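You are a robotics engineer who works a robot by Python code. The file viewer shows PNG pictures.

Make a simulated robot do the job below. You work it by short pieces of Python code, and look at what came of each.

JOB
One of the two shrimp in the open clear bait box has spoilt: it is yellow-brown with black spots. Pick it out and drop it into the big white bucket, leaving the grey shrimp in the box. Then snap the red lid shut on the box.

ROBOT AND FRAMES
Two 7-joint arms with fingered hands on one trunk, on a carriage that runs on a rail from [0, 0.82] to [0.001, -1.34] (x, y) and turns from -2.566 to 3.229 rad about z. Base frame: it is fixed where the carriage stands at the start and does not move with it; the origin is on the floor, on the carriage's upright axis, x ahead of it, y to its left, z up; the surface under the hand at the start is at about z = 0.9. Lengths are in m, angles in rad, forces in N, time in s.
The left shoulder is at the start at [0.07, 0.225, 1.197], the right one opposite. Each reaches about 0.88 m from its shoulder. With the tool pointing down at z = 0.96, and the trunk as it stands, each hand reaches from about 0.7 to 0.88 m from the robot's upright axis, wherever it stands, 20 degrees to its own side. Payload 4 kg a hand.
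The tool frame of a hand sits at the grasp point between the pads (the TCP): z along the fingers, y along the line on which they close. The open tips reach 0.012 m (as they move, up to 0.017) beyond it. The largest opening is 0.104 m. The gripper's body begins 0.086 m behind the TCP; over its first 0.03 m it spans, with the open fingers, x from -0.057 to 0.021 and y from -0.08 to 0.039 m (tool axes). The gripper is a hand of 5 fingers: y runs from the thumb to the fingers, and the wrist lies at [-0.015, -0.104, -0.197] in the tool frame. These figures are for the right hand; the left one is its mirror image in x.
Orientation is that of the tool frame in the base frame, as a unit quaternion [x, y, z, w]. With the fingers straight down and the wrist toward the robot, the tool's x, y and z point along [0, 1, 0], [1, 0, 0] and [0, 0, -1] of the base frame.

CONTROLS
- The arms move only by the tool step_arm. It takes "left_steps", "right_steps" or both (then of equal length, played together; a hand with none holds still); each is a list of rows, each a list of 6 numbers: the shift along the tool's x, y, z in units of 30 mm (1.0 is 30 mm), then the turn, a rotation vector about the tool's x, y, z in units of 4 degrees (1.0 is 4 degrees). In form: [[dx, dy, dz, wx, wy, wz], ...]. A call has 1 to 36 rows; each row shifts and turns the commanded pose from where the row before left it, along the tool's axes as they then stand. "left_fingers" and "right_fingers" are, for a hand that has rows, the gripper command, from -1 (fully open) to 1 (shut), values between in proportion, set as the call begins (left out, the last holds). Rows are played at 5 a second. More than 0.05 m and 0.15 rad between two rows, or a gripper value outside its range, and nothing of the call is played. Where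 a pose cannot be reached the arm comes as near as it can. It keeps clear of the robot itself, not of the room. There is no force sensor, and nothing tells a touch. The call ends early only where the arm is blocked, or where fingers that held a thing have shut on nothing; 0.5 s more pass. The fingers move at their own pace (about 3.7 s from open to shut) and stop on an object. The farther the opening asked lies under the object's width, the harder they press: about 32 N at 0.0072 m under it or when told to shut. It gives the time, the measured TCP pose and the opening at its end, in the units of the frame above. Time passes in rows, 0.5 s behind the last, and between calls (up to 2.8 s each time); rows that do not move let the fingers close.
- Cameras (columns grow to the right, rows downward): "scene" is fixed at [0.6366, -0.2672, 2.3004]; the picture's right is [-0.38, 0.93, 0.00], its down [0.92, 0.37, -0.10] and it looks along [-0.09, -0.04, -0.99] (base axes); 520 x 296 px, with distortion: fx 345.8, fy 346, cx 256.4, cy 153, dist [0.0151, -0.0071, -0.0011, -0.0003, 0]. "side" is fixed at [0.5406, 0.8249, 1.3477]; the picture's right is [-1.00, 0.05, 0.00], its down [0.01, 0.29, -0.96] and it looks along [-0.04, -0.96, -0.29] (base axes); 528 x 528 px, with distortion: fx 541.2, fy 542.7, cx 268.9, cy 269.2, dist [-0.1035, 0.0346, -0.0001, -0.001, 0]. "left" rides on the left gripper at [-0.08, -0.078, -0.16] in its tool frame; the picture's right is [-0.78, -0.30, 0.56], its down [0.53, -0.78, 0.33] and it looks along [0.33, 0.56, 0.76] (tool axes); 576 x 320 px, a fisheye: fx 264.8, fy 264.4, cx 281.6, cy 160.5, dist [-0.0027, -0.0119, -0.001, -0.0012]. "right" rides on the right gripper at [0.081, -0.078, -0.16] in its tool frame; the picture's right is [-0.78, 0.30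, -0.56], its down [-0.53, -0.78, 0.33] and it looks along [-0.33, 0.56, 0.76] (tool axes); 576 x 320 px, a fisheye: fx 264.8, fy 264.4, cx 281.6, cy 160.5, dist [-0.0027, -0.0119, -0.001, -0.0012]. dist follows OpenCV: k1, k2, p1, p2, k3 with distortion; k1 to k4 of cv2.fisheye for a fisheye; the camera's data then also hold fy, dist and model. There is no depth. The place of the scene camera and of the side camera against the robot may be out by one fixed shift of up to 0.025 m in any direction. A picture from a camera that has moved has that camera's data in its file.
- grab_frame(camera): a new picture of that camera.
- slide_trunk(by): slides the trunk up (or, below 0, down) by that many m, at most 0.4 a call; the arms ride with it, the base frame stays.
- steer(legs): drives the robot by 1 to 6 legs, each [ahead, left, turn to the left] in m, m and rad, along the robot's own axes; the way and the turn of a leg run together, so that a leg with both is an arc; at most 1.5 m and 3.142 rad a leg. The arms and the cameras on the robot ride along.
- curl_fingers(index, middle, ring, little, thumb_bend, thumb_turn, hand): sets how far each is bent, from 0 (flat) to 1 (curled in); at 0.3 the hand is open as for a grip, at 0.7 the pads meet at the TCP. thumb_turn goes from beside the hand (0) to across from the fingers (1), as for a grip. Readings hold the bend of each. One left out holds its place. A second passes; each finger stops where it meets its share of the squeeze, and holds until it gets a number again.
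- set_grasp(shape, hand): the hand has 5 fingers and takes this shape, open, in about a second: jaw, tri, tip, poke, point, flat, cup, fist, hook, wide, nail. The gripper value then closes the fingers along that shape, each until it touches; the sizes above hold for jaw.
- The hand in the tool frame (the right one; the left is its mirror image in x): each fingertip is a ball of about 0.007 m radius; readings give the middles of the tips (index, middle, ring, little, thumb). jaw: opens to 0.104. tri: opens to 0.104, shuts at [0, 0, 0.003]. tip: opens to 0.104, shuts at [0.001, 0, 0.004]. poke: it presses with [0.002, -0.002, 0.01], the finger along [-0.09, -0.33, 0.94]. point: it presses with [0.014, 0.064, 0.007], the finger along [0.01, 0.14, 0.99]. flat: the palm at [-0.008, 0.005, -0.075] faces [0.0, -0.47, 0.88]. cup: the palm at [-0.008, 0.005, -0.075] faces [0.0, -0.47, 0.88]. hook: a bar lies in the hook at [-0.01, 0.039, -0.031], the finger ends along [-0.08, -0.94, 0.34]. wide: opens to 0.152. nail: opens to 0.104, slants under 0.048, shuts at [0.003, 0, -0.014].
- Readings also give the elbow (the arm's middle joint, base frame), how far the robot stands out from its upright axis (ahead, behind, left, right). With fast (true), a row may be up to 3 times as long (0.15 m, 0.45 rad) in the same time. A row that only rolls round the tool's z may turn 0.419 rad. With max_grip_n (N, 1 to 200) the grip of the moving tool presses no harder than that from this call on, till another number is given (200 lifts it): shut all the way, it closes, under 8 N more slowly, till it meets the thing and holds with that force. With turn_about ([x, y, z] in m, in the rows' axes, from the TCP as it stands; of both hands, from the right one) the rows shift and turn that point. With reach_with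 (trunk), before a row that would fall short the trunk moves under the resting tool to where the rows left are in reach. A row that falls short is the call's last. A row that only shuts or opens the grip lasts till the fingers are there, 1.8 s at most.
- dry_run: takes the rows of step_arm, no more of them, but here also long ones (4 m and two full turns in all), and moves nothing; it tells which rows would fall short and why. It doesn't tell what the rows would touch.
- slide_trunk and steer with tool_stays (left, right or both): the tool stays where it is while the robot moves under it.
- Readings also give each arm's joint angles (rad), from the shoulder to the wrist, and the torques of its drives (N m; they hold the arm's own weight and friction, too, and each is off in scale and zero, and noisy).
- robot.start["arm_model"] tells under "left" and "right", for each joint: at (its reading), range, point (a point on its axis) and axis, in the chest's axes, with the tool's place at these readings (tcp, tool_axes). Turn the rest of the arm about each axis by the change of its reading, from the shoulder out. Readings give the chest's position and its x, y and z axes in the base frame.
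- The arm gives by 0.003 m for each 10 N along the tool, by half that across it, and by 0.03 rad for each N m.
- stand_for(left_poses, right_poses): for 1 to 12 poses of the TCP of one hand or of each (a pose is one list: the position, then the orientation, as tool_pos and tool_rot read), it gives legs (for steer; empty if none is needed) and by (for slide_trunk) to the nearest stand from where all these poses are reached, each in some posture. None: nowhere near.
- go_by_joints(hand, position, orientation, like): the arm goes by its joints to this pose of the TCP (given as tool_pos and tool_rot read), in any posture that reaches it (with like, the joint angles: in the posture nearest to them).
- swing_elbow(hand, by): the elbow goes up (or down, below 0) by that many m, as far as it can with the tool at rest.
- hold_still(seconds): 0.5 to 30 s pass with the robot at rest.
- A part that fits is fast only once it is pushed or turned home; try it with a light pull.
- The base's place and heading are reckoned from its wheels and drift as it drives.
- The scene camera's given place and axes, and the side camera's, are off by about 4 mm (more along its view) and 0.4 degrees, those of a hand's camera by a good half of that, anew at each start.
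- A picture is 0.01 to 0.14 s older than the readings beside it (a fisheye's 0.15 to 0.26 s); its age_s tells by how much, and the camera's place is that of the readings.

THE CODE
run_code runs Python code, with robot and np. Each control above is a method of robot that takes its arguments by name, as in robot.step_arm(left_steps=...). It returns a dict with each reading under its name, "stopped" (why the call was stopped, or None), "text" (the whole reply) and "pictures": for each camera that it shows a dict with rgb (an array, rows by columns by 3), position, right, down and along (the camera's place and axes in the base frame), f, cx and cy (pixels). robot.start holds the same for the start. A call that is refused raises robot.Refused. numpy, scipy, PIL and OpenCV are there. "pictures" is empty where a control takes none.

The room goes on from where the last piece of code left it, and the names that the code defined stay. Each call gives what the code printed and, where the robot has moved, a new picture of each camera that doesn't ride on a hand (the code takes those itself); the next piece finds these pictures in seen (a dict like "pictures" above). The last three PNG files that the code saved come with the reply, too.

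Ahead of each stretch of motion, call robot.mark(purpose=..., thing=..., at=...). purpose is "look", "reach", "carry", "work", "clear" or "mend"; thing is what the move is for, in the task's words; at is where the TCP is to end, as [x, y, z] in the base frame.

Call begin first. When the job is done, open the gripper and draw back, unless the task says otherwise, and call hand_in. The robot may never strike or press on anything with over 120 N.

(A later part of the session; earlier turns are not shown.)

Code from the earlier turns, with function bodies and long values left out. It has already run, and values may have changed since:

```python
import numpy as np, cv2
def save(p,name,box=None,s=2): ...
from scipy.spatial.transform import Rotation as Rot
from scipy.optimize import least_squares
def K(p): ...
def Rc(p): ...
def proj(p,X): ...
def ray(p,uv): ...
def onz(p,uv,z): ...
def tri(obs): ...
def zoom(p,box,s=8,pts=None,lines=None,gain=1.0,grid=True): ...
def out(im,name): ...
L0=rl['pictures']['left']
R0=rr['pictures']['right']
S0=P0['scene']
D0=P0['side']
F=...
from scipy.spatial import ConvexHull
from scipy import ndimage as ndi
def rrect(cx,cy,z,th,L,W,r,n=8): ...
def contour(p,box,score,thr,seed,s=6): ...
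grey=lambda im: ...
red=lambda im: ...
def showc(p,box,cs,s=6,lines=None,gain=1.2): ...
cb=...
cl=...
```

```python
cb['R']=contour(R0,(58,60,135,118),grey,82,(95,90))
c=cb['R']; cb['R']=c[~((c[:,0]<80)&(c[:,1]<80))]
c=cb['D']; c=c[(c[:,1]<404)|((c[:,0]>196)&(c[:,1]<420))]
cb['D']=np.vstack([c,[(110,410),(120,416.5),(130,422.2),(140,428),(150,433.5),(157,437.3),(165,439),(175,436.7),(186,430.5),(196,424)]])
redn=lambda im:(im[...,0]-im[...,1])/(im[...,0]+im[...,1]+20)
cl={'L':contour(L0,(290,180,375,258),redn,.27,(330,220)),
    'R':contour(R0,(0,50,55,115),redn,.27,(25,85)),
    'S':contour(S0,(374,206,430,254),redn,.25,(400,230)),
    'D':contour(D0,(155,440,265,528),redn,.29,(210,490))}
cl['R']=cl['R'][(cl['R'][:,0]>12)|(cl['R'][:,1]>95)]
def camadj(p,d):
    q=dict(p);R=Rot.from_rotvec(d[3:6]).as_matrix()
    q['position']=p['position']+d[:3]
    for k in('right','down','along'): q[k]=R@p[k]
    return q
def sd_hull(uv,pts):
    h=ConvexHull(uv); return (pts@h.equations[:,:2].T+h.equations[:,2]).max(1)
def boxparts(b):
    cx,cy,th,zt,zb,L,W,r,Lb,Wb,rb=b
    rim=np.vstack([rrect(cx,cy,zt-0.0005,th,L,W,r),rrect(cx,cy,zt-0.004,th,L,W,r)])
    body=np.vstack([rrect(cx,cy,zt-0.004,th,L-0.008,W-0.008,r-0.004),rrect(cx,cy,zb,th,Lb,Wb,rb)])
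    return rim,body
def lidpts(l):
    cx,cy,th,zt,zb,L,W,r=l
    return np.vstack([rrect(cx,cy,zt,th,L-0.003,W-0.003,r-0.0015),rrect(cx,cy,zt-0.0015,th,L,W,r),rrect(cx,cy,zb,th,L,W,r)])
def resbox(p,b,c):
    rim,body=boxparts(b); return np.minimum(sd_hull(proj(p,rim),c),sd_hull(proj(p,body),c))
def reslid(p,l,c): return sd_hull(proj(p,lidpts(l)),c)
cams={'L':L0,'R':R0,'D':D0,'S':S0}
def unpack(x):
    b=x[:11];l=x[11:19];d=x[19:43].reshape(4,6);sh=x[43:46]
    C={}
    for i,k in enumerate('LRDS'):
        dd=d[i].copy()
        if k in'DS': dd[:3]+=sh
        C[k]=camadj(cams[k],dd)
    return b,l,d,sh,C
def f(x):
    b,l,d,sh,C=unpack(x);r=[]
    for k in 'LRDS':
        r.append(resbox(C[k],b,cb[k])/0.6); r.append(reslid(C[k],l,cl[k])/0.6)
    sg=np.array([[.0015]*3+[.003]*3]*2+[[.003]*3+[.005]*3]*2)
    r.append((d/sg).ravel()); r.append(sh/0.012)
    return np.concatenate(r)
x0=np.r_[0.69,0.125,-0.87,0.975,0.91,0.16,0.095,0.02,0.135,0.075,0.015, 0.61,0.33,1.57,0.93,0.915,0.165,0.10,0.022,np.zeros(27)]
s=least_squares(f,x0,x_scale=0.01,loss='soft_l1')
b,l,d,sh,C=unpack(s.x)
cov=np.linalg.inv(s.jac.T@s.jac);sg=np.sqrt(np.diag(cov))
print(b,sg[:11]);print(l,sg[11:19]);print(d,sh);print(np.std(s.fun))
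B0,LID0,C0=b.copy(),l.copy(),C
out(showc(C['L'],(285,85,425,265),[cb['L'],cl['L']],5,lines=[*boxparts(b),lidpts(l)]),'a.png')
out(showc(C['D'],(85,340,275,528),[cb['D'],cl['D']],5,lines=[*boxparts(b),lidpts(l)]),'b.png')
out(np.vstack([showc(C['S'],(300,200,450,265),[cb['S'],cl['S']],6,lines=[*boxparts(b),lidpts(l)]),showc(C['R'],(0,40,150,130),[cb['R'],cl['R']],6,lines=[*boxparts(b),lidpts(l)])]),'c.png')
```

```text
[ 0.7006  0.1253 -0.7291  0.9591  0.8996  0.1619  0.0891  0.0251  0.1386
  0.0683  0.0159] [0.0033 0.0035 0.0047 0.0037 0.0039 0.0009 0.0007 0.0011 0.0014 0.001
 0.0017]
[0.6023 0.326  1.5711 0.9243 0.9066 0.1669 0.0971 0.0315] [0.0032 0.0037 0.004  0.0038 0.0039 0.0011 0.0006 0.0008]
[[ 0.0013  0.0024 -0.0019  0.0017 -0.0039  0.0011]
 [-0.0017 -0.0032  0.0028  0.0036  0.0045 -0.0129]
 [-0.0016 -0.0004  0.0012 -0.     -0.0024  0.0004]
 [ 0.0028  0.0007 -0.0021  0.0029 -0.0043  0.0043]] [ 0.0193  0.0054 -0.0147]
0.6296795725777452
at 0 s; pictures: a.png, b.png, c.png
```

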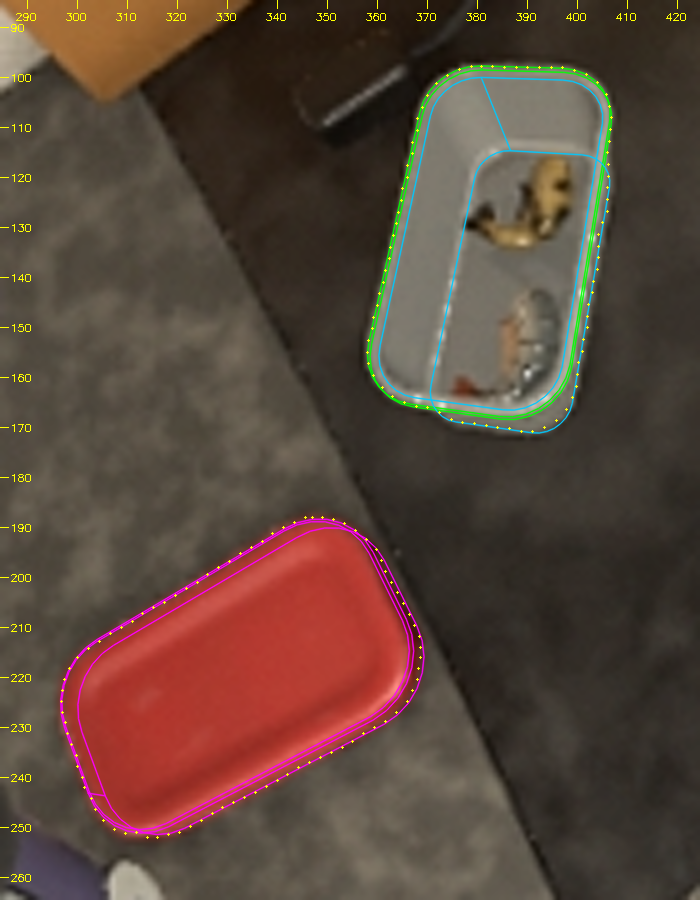

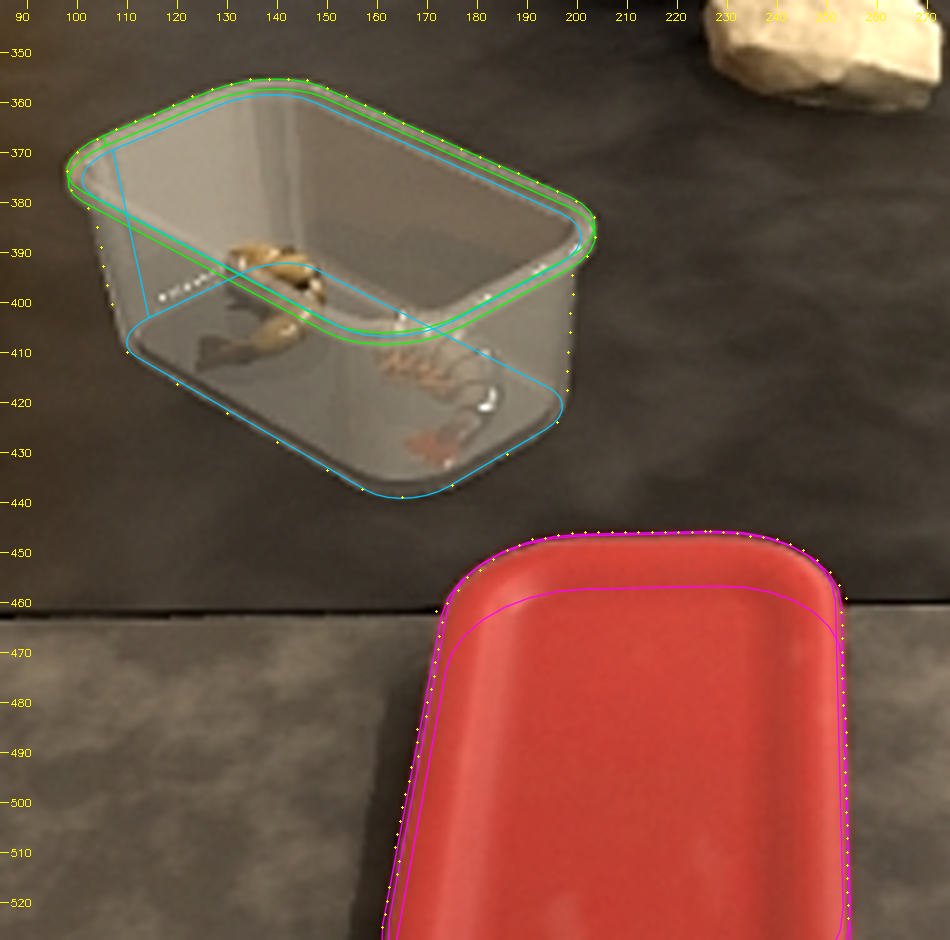

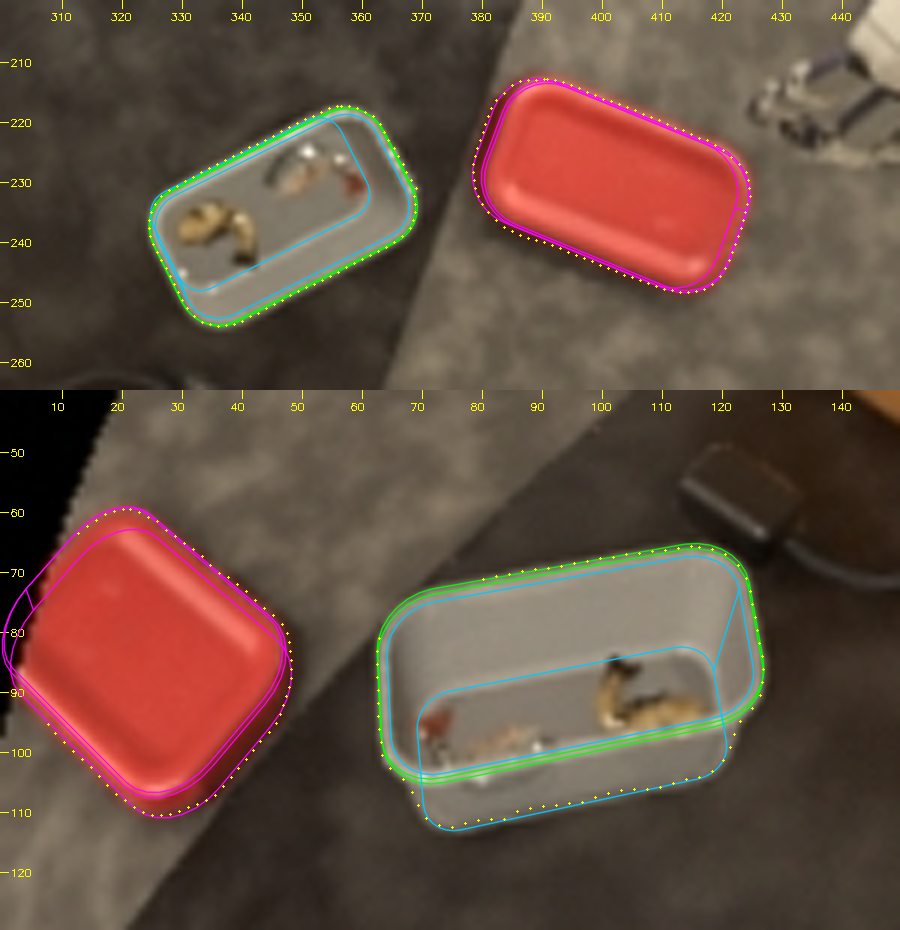

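```python
def rect(p,c,th,z,hw=0.1,hh=0.06,ppm=5000,gain=1.3):
    u=np.arange(-hw,hw,1/ppm);v=np.arange(hh,-hh,-1/ppm);U,V=np.meshgrid(u,v)
    cs,sn=np.cos(th),np.sin(th)
    X=np.c_[(c[0]+cs*U-sn*V).ravel(),(c[1]+sn*U+cs*V).ravel(),np.full(U.size,z)]
    uv=proj(p,X).astype(np.float32).reshape(U.shape+(2,))
    im=cv2.remap(np.ascontiguousarray(p['rgb']),uv[...,0],uv[...,1],cv2.INTER_CUBIC)
    im=np.clip(im*gain,0,255).astype(np.uint8)
    for a in np.arange(-20,21)*0.01:
        for bb in np.arange(-20,21)*0.01:
            cv2.circle(im,(int((a+hw)*ppm),int((hh-bb)*ppm)),1,(0,255,255),-1)
        cv2.putText(im,'%d'%round(a*1000),(int((a+hw)*ppm)-10,12),0,0.35,(255,255,0),1)
        cv2.putText(im,'%d'%round(a*1000),(2,int((hh-a)*ppm)+4),0,0.35,(255,255,0),1)
    return im
out(np.vstack([rect(C0['L'],B0,B0[2],0.912),rect(C0['S'],B0,B0[2],0.912)]),'a.png')
out(np.vstack([rect(C0['R'],B0,B0[2],0.912),rect(C0['D'],B0,B0[2],0.912)]),'b.png')
for k,v in F.items():
    print(k,tri([(C0[c],u) for c,u in zip('LRDS',v)]))
print('bucket',tri([(C0['D'],(201.7,190.3)),(C0['S'],(99.3,135.5))]))
print(onz(C0['S'],[(69.5,137),(129.5,135),(100,105.3),(99,165.5)],1.085))
print('antler tip',tri([(C0['S'],(158,191)),(C0['R'],(430,146)),(C0['D'],(157,91))]))
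out(zoom(D0,(0,0,400,260),3),'c.png')
```

```text
greytail (array([0.6666, 0.1757, 0.9076]), [array([0.1, 1.6]), array([ 0.5, -0.3]), array([-0.3, -1. ]), array([-0.2,  0.3])])
sptail (array([0.7372, 0.1253, 0.9073]), [array([0.1, 0.1]), array([-0.1, -0.6]), array([0.3, 0.2]), array([-0.3, -0.1])])
sphead (array([0.7395, 0.0793, 0.9133]), [array([-0.3,  0.5]), array([ 0.2, -0. ]), array([ 0.8, -0.4]), array([-0.2,  0.3])])
rock (array([ 0.5534, -0.0751,  0.9121]), [array([-0.1, -0.9]), array([ 0.1, -1.3]), array([-0.1,  0.9]), array([ 0.1, -1.1])])
bucket (array([ 0.6976, -0.8332,  1.0855]), [array([-2.3,  0.1]), array([ 0.7, -1.9])])
[[ 0.7489 -0.9259  1.085 ]
 [ 0.6631 -0.7367  1.085 ]
 [ 0.6065 -0.8754  1.085 ]
 [ 0.8002 -0.7899  1.085 ]]
antler tip (array([ 0.7629, -0.492 ,  1.3534]), [array([ 3.2, -1.9]), array([10. , -4.1]), array([-0.9,  7.7])])
at 0 s; pictures: a.png, b.png, c.png
```

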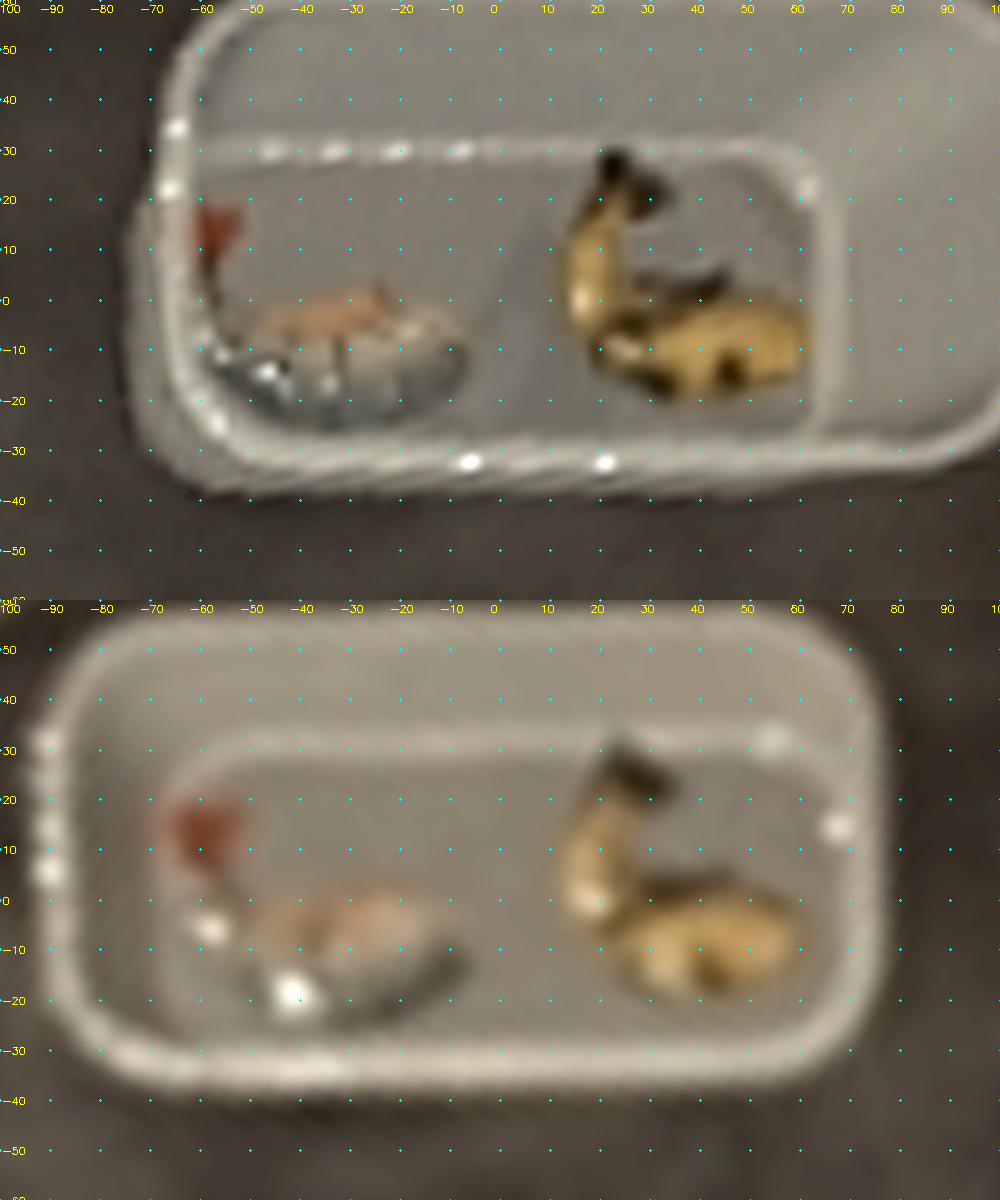

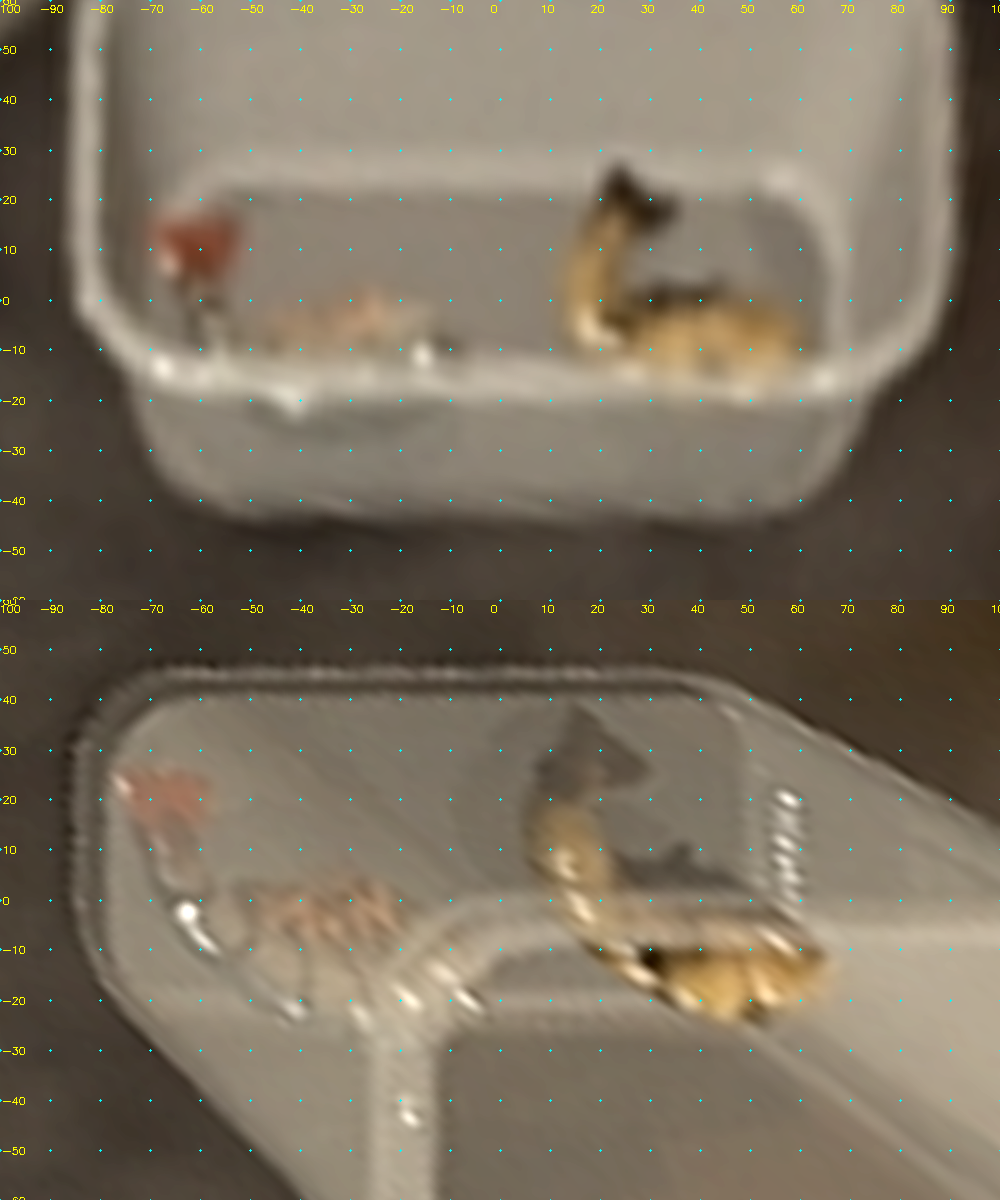

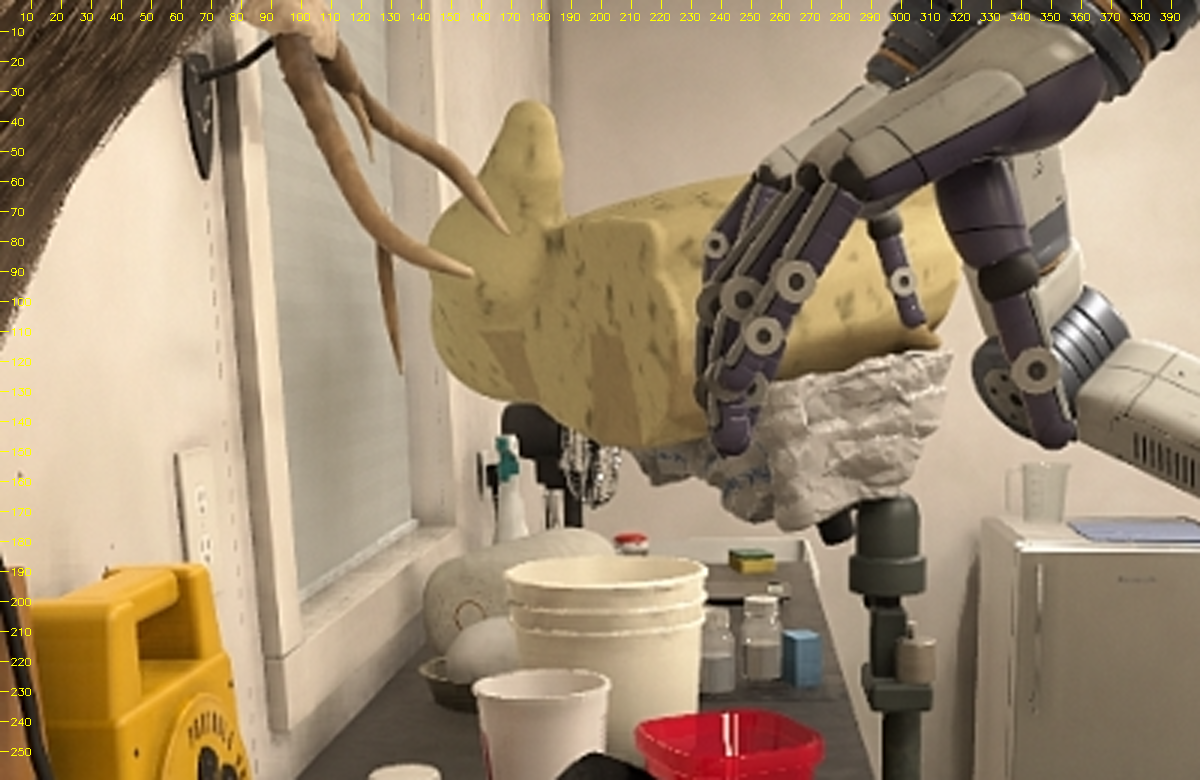

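```python
print('antler2 tip',tri([(C0['S'],(8.5,142.5)),(C0['D'],(169,77))]))
print('antler1 tip',tri([(C0['S'],(158,191)),(C0['D'],(157,91))]))
print('antler1 low tine',tri([(C0['S'],(108,203.5)),(C0['D'],(133,124))]))
for z in(1.25,1.35,1.45): print('foam',z,onz(C0['S'],[(57,0),(52,50),(38,93),(0,105),(80,62),(80,20)],z))
print('stand',tri([(C0['S'],(106,43)),(C0['D'],(305,213))]))
def Rdown(yaw,roll=0,pitch=0):
    R0_=np.array([[0,1,0],[1,0,0],[0,0,-1.]]).T
    return Rot.from_euler('z',yaw,degrees=True)*Rot.from_matrix(R0_)*Rot.from_euler('y',roll,degrees=True)*Rot.from_euler('x',pitch,degrees=True)
def pose(p,R): return [float(v) for v in list(p)+list(R.as_quat())]
for yaw in(-42,-20,0,20):
    r=robot.stand_for(right_poses=[pose([0.72,0.115,0.913],Rdown(yaw)),pose([0.72,0.115,1.05],Rdown(yaw))]); print('shrimp',yaw,r['text'])
for yaw in(-42,-20,0):
    r=robot.stand_for(right_poses=[pose([0.69,-0.82,1.12],Rdown(yaw))]); print('bucket',yaw,r['text'])
for h in('left','right'):
    r=robot.stand_for(**{h+'_poses':[pose([0.602,0.326,0.915],Rdown(0)),pose([0.70,0.125,0.955],Rdown(48))]}); print('lid',h,r['text'])
```

```text
antler2 tip (array([ 0.787 , -0.8731,  1.4219]), [array([ 1. , -2.6]), array([-2.3, -0.1])])
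antler1 tip (array([ 0.7644, -0.494 ,  1.3713]), [array([ 0.5, -1.5]), array([-1.8, -0.1])])
antler1 low tine (array([ 0.8558, -0.6305,  1.2934]), [array([ 0.8, -2.7]), array([-3. , -0.3])])
foam 1.25 [[ 0.3622 -1.0521  1.25  ]
 [ 0.5131 -0.9979  1.25  ]
 [ 0.6509 -0.9792  1.25  ]
 [ 0.728  -1.0682  1.25  ]
 [ 0.5145 -0.9032  1.25  ]
 [ 0.3934 -0.9594  1.25  ]]
foam 1.35 [[ 0.3909 -0.9756  1.35  ]
 [ 0.5272 -0.9266  1.35  ]
 [ 0.6517 -0.9097  1.35  ]
 [ 0.7213 -0.9901  1.35  ]
 [ 0.5285 -0.8411  1.35  ]
 [ 0.419  -0.8919  1.35  ]]
foam 1.45 [[ 0.4196 -0.8991  1.45  ]
 [ 0.5412 -0.8553  1.45  ]
 [ 0.6524 -0.8402  1.45  ]
 [ 0.7146 -0.912   1.45  ]
 [ 0.5424 -0.779   1.45  ]
 [ 0.4447 -0.8243  1.45  ]]
stand (array([ 0.3594, -1.0134,  0.9749]), [array([ 0.9, -2.1]), array([-2.5,  0.4])])
shrimp -42 legs: [[0.0, 0.0756, 0.0], [0.0, 0.0, 0.524]]
by: 0.0
shrimp -20 legs: [[-0.0001, 0.1506, 0.0], [0.0, 0.0, 0.262]]
by: 0.0
shrimp 0 legs: [[0.0, 0.0, 0.524]]
by: 0.0
shrimp 20 legs: [[0.0, 0.0, 0.524]]
by: 0.0
bucket -42 legs: [[0.0002, -0.3744, 0.0], [0.0, 0.0, 0.262]]
by: 0.0
bucket -20 legs: [[0.0002, -0.3744, 0.0], [0.0, 0.0, 0.262]]
by: 0.0
bucket 0 legs: [[0.0002, -0.3744, 0.0], [0.0, 0.0, 0.262]]
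by: 0.1
lid left legs: [[0.0, 0.0, -0.262]]
by: 0.0
lid right legs: [[-0.0001, 0.15, 0.0], [0.0, 0.0, 0.262]]
by: 0.0
at 0 s; pictures: scene, side
```

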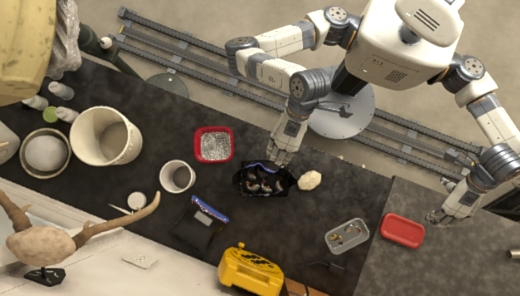

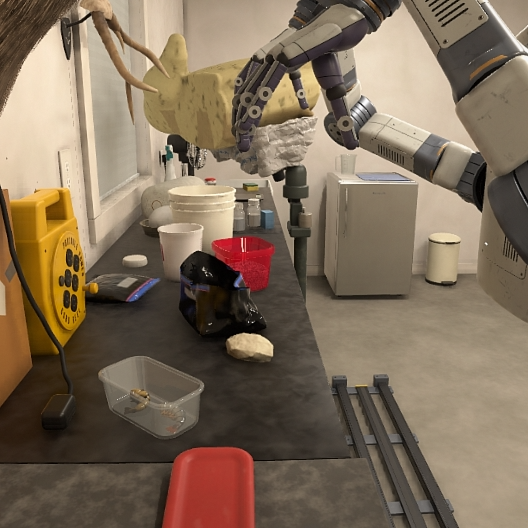

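```python
AM=robot.start['arm_model']
def fk(h,q):
    m=AM[h];R=np.eye(3);t=np.zeros(3);pts=[]
    for a,p0,ax,qq in zip(m['at'],m['point'],m['axis'],q):
        p0=np.array(p0);pts.append(R@p0+t)
        Ri=Rot.from_rotvec(np.array(ax)/np.linalg.norm(ax)*(qq-a)).as_matrix()
        t=R@(p0-Ri@p0)+t;R=R@Ri
    return R@np.array(m['tcp'])+t, R@np.array(m['tool_axes']).T, np.array(pts)
def ik(h,p,R,stand=(0,0,1.198),q0=None):
    m=AM[h];rg=np.array(m['range']);Rz=Rot.from_euler('z',stand[1]).as_matrix();o=np.array([0,stand[0],stand[2]])
    pc=Rz.T@(np.array(p)-o);Rcx=Rz.T@R.as_matrix()
    q0=np.clip(np.array(m['at'] if q0 is None else q0),rg[:,0]+.01,rg[:,1]-.01)
    mid=rg.mean(1);half=(rg[:,1]-rg[:,0])/2
    def g(q):
        t,Rr,_=fk(h,q);return np.r_[(t-pc)*1000,Rot.from_matrix(Rr.T@Rcx).as_rotvec()*200,0.5*((q-mid)/half)**3]
    s=least_squares(g,q0,bounds=(rg[:,0],rg[:,1]))
    pts=fk(h,s.x)[2]@Rz.T+o
    return s.x,np.linalg.norm(s.fun[:6]),pts
for h,st in[('left',(0,0,1.198)),('right',(0,0,1.198)),('right',(0.3,0,1.198)),('right',(0.2,0.2,1.198)),('right',(0.1,0.4,1.198))]:
    for yaw in(-42,-20,0):
        q,e,pts=ik(h,[0.72,0.115,0.913],Rdown(yaw),st);print(h,st,yaw,q.round(2),round(e,1),'elbow',pts[3].round(2))
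out(zoom(S0,(400,100,520,296),6,gain=1.2),'a.png')
out(zoom(D0,(0,0,528,528),2,gain=1.2),'b.png')
```

```text
left (0, 0, 1.198) -42 [ 1.61  0.48 -1.93  1.22 -1.57  0.59 -3.  ] 23.6 elbow [0.38 0.36 1.2 ]
left (0, 0, 1.198) -20 [ 1.52  0.47 -1.76  1.2  -1.87  0.77 -2.58] 0.0 elbow [0.38 0.36 1.18]
left (0, 0, 1.198) 0 [ 1.53  0.42 -1.78  1.24 -2.1   0.95 -2.08] 0.0 elbow [0.39 0.34 1.18]
right (0, 0, 1.198) -42 [ 1.41 -0.4  -1.57  0.4  -2.35  1.37 -1.5 ] 28.0 elbow [ 0.37 -0.07  1.15]
right (0, 0, 1.198) -20 [ 1.41 -0.4  -1.57  0.36 -2.3   1.2  -1.87] 3.5 elbow [ 0.37 -0.07  1.15]
right (0, 0, 1.198) 0 [ 1.47 -0.24 -1.75  0.62 -2.06  1.02 -2.08] 0.0 elbow [ 0.39 -0.13  1.16]
right (0.3, 0, 1.198) -42 [ 1.58  0.36 -1.87  1.14 -2.11  1.31 -1.46] 0.0 elbow [ 0.4  -0.03  1.19]
right (0.3, 0, 1.198) -20 [ 1.55  0.48 -1.81  1.26 -2.17  1.11 -1.79] 0.0 elbow [ 0.38 -0.07  1.19]
right (0.3, 0, 1.198) 0 [ 1.52  0.57 -1.76  1.28 -2.08  0.91 -2.19] 0.0 elbow [ 0.37 -0.09  1.18]
right (0.2, 0.2, 1.198) -42 [ 1.61  0.45 -1.92  1.26 -2.08  1.42 -1.27] 0.0 elbow [ 0.45 -0.07  1.2 ]
right (0.2, 0.2, 1.198) -20 [ 1.57  0.58 -1.83  1.4  -2.2   1.24 -1.58] 0.0 elbow [ 0.44 -0.12  1.19]
right (0.2, 0.2, 1.198) 0 [ 1.52  0.68 -1.75  1.45 -2.2   1.04 -1.94] 0.0 elbow [ 0.42 -0.15  1.18]
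right (0.1, 0.4, 1.198) -42 [ 1.63  0.51 -1.95  1.3  -2.03  1.5  -1.13] 0.0 elbow [ 0.49 -0.1   1.21]
right (0.1, 0.4, 1.198) -20 [ 1.59  0.64 -1.86  1.45 -2.19  1.34 -1.42] 0.0 elbow [ 0.49 -0.14  1.2 ]
right (0.1, 0.4, 1.198) 0 [ 1.52  0.76 -1.76  1.53 -2.25  1.16 -1.75] 0.0 elbow [ 0.48 -0.18  1.18]
at 0 s; pictures: a.png, b.png
```

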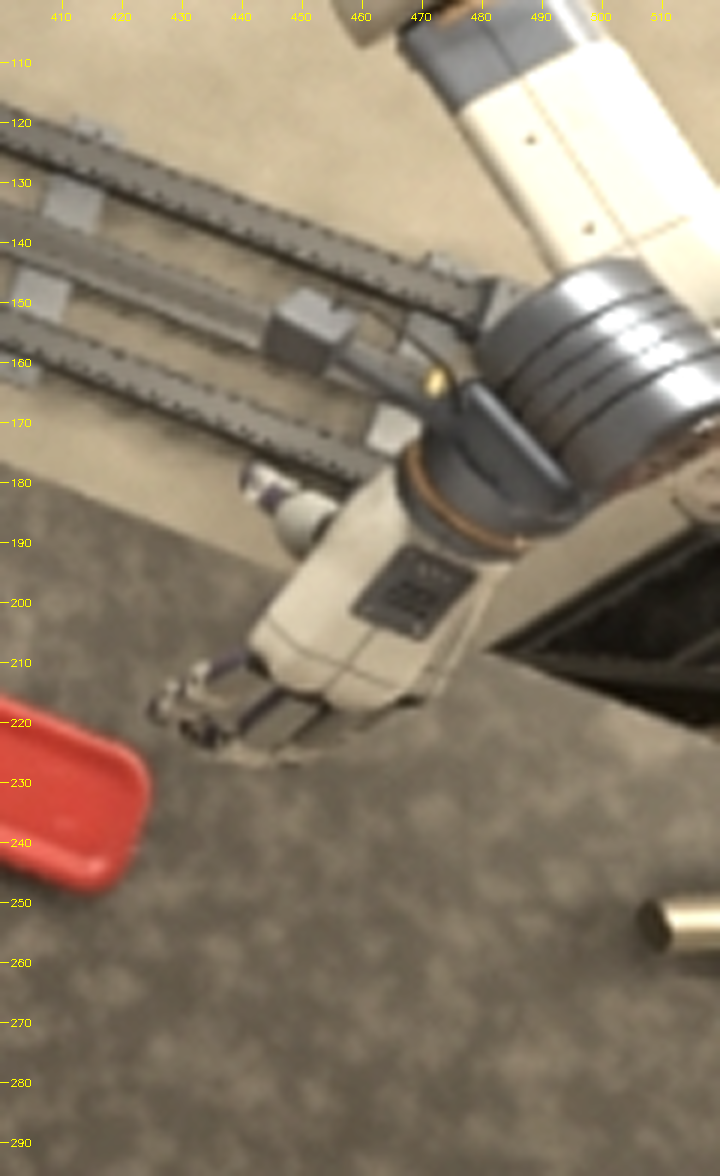

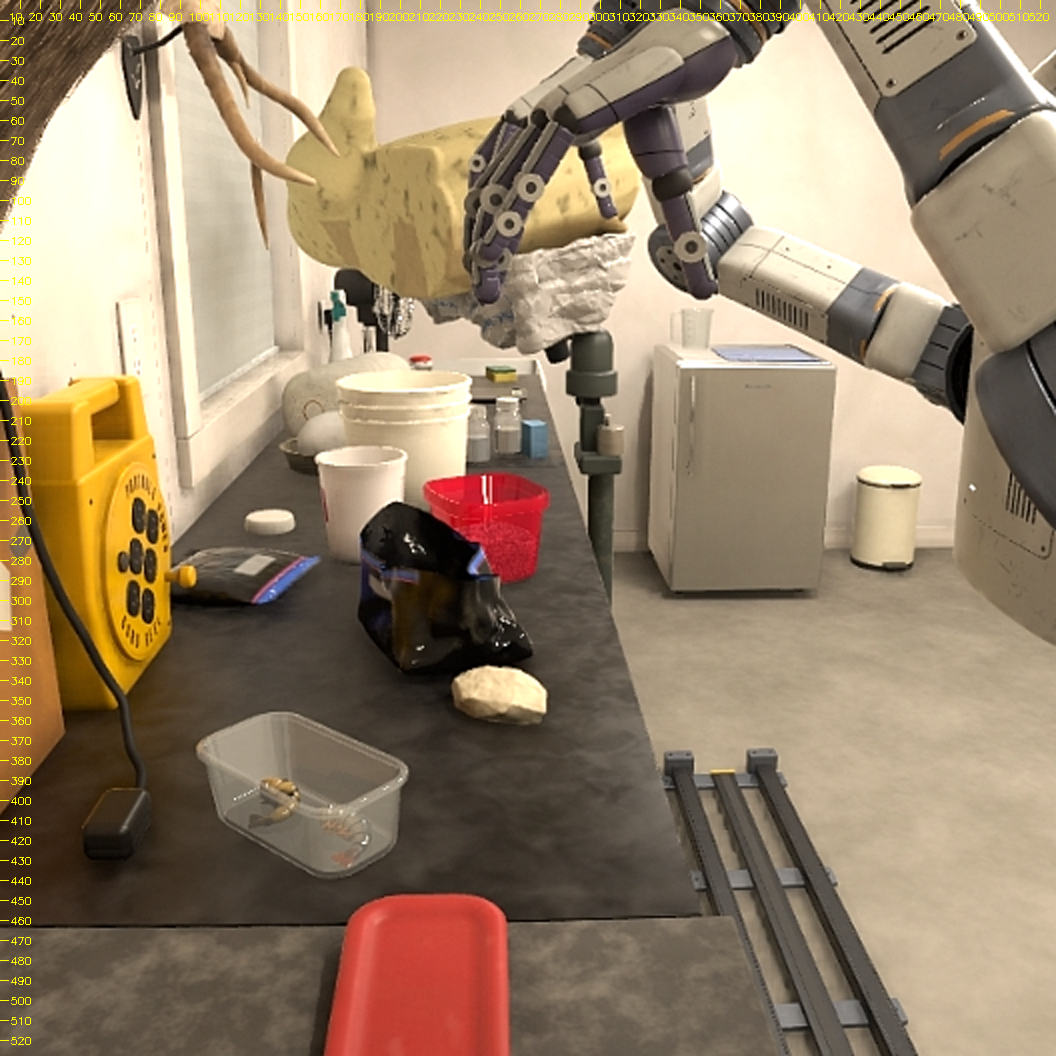

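```python
robot.mark(purpose='reach',thing='spoilt yellow-brown shrimp',at=[0.72,0.115,0.913])
r=robot.set_grasp(shape='tip',hand='right')
r=robot.steer(legs=[[0,0.25,0]])
print(r['text']); ST=r
def grab(c): return robot.grab_frame(camera=c)['pictures'][c]
R1=grab('right');L1=grab('left');D1=grab('side');S1=grab('scene')
save(R1,'a.png');save(L1,'b.png');save(D1,'c.png')
```

```text
time: 3.5
left_tool_pos: [0.4955, 0.4705, 1.2994]
left_tool_rot: [0.707, 0.707, 0.0, -0.001]
left_width: 0.1037
left_shape: jaw
left_bend: [0.3, 0.3, 0.3, 0.3, 0.3, 0.97]
left_fingertips: [[-0.0058, 0.0583, 0.0031], [0.0106, 0.06, 0.0044], [0.0283, 0.0602, 0.0001], [0.0426, 0.0563, -0.0192], [-0.0006, -0.0596, 0.0015]]
left_joint angles: [1.817, 0.787, -0.887, 1.81, -1.77, 2.007, -2.258]
left_joint torques: [16.94, -0.28, 6.36, -2.63, -0.42, -0.22, 0.03]
left_elbow: [0.3088, 0.6989, 1.2702]
right_tool_pos: [0.5023, 0.0248, 1.3408]
right_tool_rot: [0.706, 0.708, 0.0, -0.001]
right_width: 0.1038
right_shape: tip
right_bend: [0.3, 0.93, 0.95, 0.96, 0.3, 0.97]
right_fingertips: [[0.0006, 0.0582, 0.0022], [-0.0086, -0.0033, -0.0473], [-0.025, -0.0081, -0.0553], [-0.0368, -0.0089, -0.0613], [0.0004, -0.0596, 0.0021]]
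right_joint angles: [1.957, 0.728, -0.969, 1.67, -1.738, 2.009, -2.297]
right_joint torques: [13.21, -2.37, 5.33, -2.56, -0.69, -0.64, 0.19]
right_elbow: [0.3113, -0.1962, 1.3082]
trunk travel left (down, up): [-0.692, 0.248]
robot x, y, heading: [0.0035, 0.2417, 0.003]
stands out: [0.572, 0.228, 0.796, 1.804]
chest position: [-0.0002, 0.2434, 1.1974]
chest axes: [[1.0, 0.0, 0.0], [0.0, 1.0, 0.0007], [0.0, -0.0007, 1.0]]
at 3 s; pictures: scene, side, a.png, b.png, c.png
```

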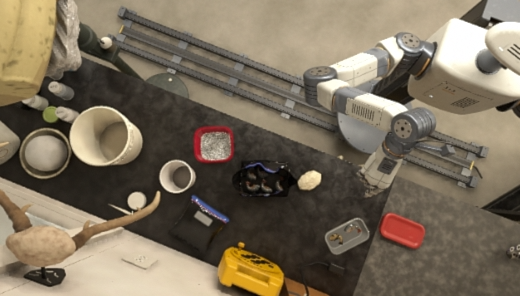

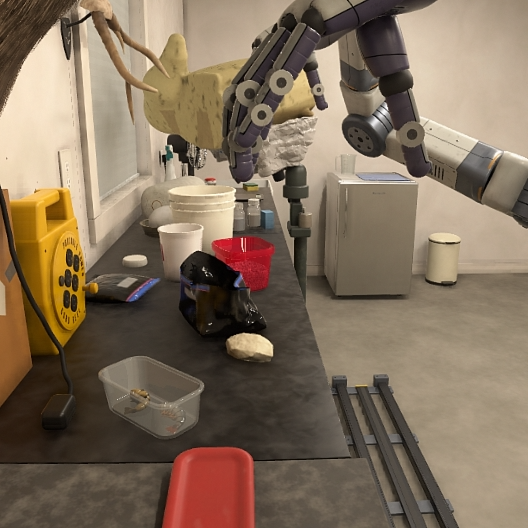

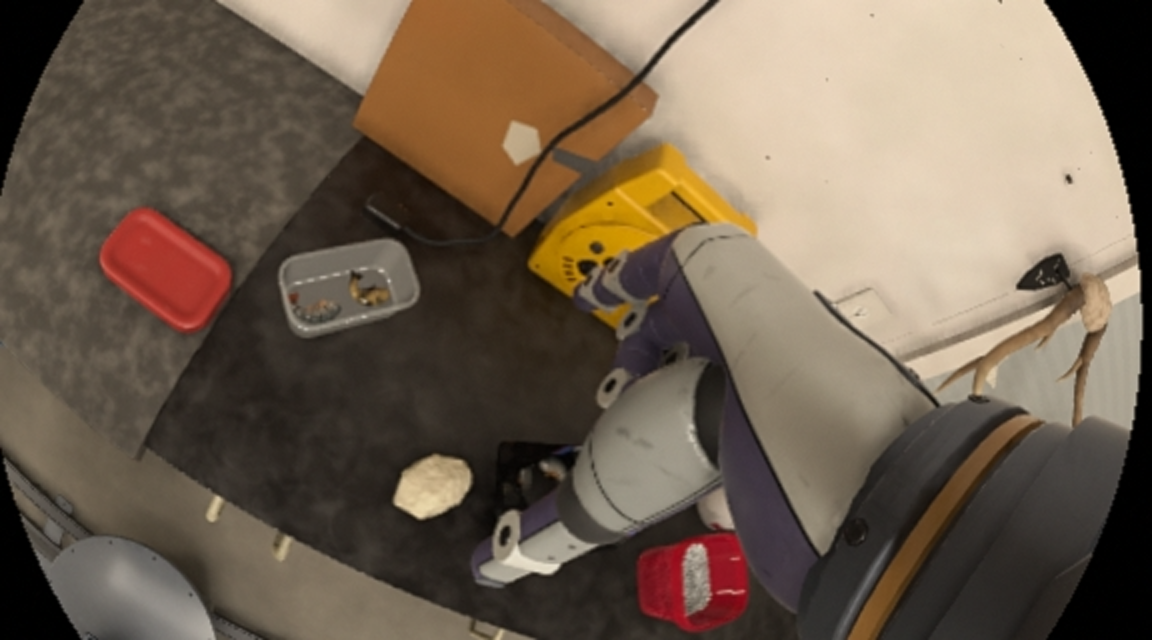

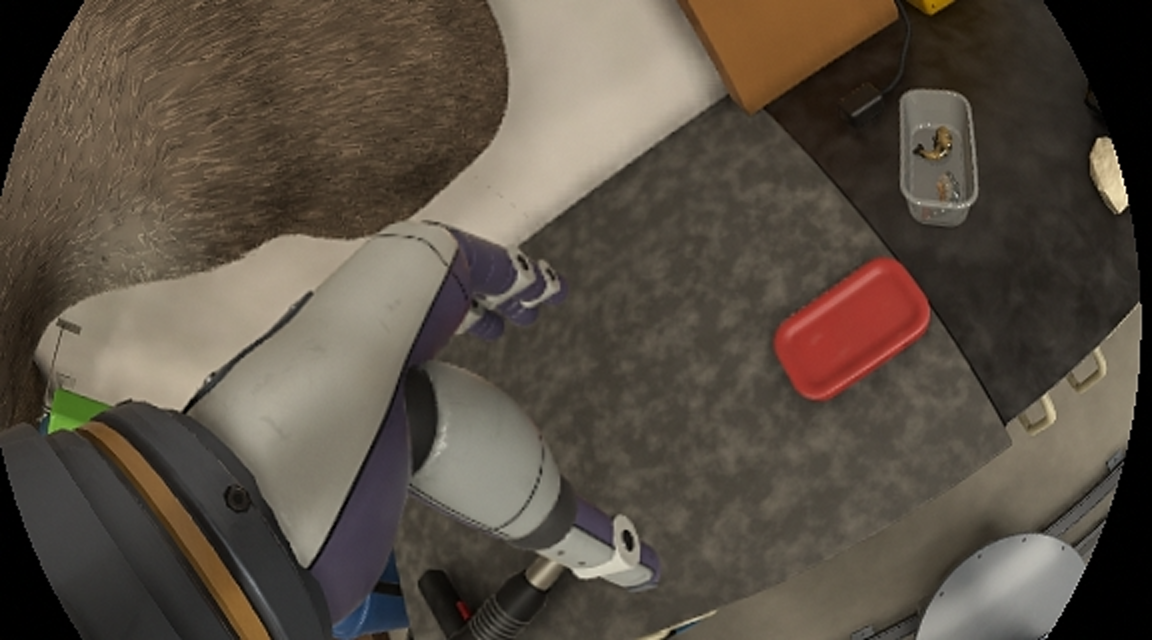

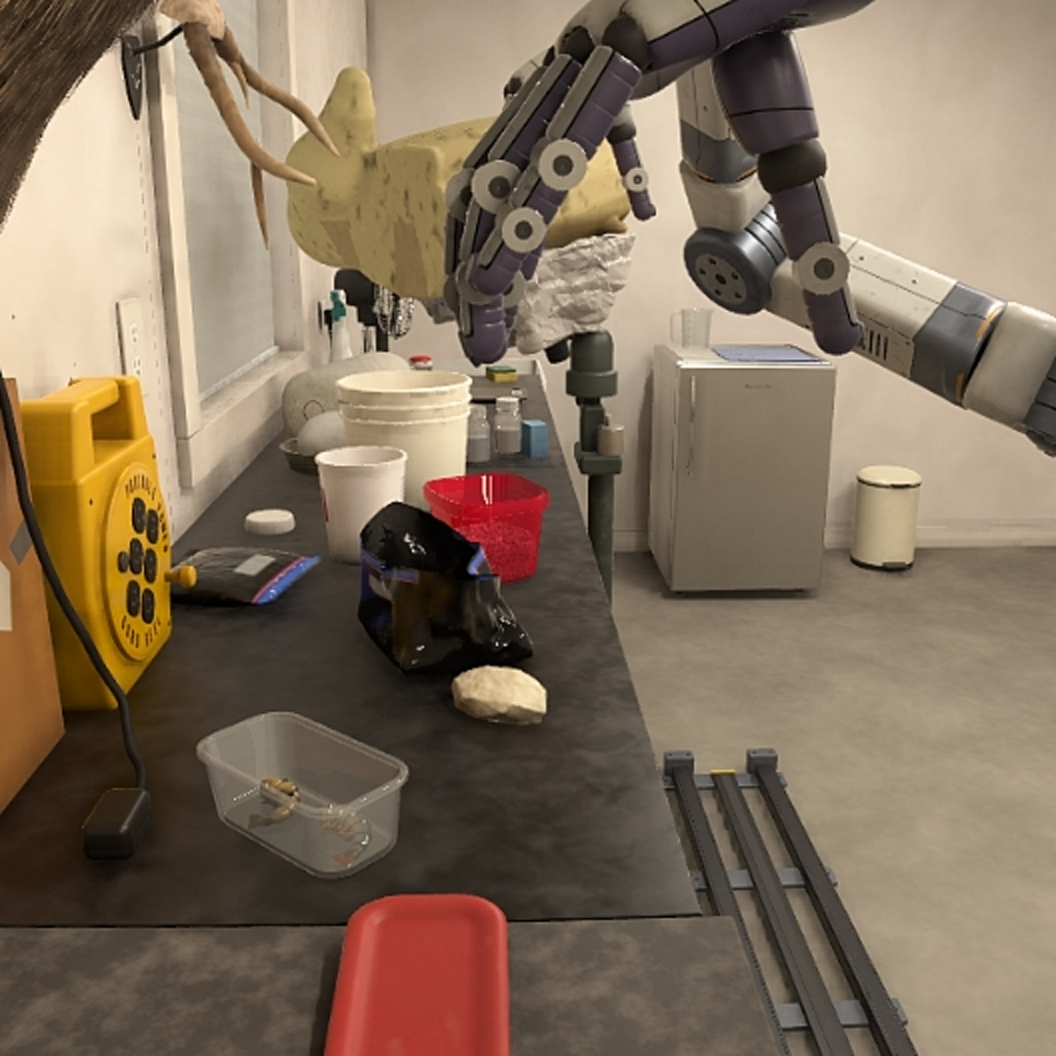

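```python
from scipy.spatial.transform import Slerp
from scipy.interpolate import PchipInterpolator
def cur(h,st=None):
    st=st or ST
    return np.array(st[h+'_tool_pos'],float),Rot.from_quat(st[h+'_tool_rot'])
def path(p0,R0_,wps,step=0.03,astep=5.,ease=True,n=None):
    P=np.array([p0]+[w[0] for w in wps],float);Rs=Rot.concatenate([R0_]+[w[1] for w in wps])
    seg=[max(np.linalg.norm(P[i+1]-P[i])/step,np.degrees((Rs[i].inv()*Rs[i+1]).magnitude())/astep,1e-3) for i in range(len(wps))]
    t=np.r_[0,np.cumsum(seg)]
    N=n or max(1,int(np.ceil(t[-1]*(1.2 if ease else 1))))
    u=np.arange(1,N+1)/N
    if ease: u=0.5*u+0.5*(3*u**2-2*u**3)
    tt=np.clip(u*t[-1],0,t[-1])
    pp=PchipInterpolator(t,P,axis=0)(tt) if len(wps)>1 else P[0]+(P[1]-P[0])*(tt/t[-1])[:,None]
    return list(zip(pp,Slerp(t,Rs)(tt)))
def rows_of(p0,R0_,poses):
    rows=[];p,R=p0,R0_
    for p1,R1_ in poses:
        rows.append([float(v) for v in np.r_[R.inv().apply(p1-p)/0.03,np.degrees((R.inv()*R1_).as_rotvec())/4]]);p,R=p1,R1_
    return rows
def plan(h,wps,**k):
    p,R=cur(h);return rows_of(p,R,path(p,R,wps,**k))
def brief(h):
    p,R=cur(h);M=R.as_matrix()
    print(h,'t',ST['time'],'stopped',ST['stopped'],'pos',p,'yaw %.1f'%np.degrees(np.arctan2(M[1,1],M[0,1])),'z',M[:,2],'w',ST[h+'_width'],'\n tips',ST[h+'_fingertips'],'bend',ST[h+'_bend'],'\n q',ST[h+'_joint angles'],'tq',ST[h+'_joint torques'],'elbow',ST[h+'_elbow'],'chest',ST['chest position'])
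def go(h,rows,g=None,**k):
    global ST
    a={h+'_steps':rows}
    if g is not None:a[h+'_fingers']=float(g)
    ST=robot.step_arm(**a,**k);brief(h);return ST
def boxw(b,u,v,z):
    c,s=np.cos(b[2]),np.sin(b[2]);return np.array([b[0]+c*u-s*v,b[1]+s*u+c*v,z])
tgt=boxw(B0,0.019,0.003,1.01);print(tgt)
rows=plan('right',[(tgt,Rdown(-38))],step=0.03)
print(len(rows),robot.dry_run(right_steps=rows)['text'])
p,R=cur('right')
rows2=rows_of(p,R,path(p,R,[(tgt,Rdown(-38))])+path(tgt,Rdown(-38),[(tgt-[0,0,0.1],Rdown(-38))]))
print(robot.dry_run(right_steps=rows2)['text'])
```

```text
[0.7168 0.1149 1.01  ]
17 every row is in reach
right fingertips at the last pose, as now bent (base frame): [[0.764, 0.079, 1.009], [0.709, 0.109, 1.057], [0.696, 0.1, 1.065], [0.687, 0.091, 1.072], [0.67, 0.151, 1.008]]
every row is in reach
right fingertips at the last pose, as now bent (base frame): [[0.764, 0.079, 0.909], [0.71, 0.109, 0.957], [0.696, 0.1, 0.965], [0.688, 0.091, 0.972], [0.67, 0.151, 0.908]]
at 3 s; pictures: scene, side
```

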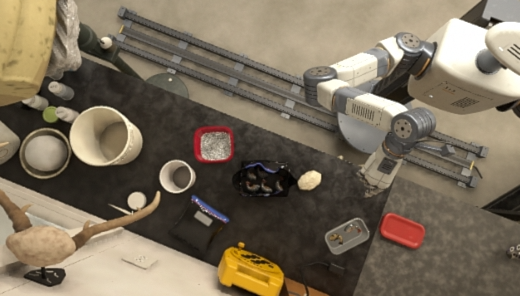

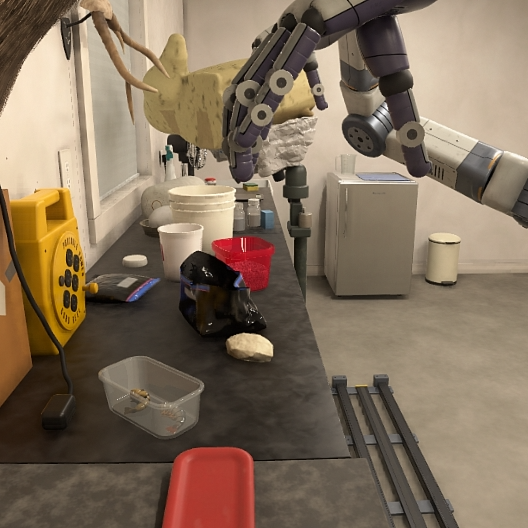

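```python
go('right',plan('right',[(tgt,Rdown(-38,-10))],step=0.03),g=0.46,max_grip_n=6)
R2=grab('right');L2=grab('left');D2=grab('side');S2=grab('scene');ST2=ST
save(R2,'a.png',s=2.5);out(zoom(D2,(60,170,300,450),4,gain=1.2),'b.png');out(zoom(L2,(400,0,576,160),6,gain=1.3),'c.png')
```

```text
right t 7.2 stopped None pos [0.7166 0.1151 1.0106] yaw -38.1 z [-0.1066 -0.1405 -0.9843] w 0.0264 
 tips [[-0.0001, 0.0207, 0.0038], [-0.0092, -0.0044, -0.0469], [-0.0247, -0.007, -0.0558], [-0.0359, -0.0084, -0.062], [-0.0001, -0.0215, 0.0028]] bend [0.59, 0.93, 0.95, 0.96, 0.6, 1.0] 
 q [1.641, 0.169, -1.684, 0.965, -2.119, 1.604, -1.74] tq [20.21, -0.13, 5.33, -1.98, -1.08, 0.11, 0.23] elbow [0.4083, -0.0203, 1.2214] chest [0.0011, 0.2443, 1.1984]
at 7 s; pictures: scene, side, a.png, b.png, c.png
```

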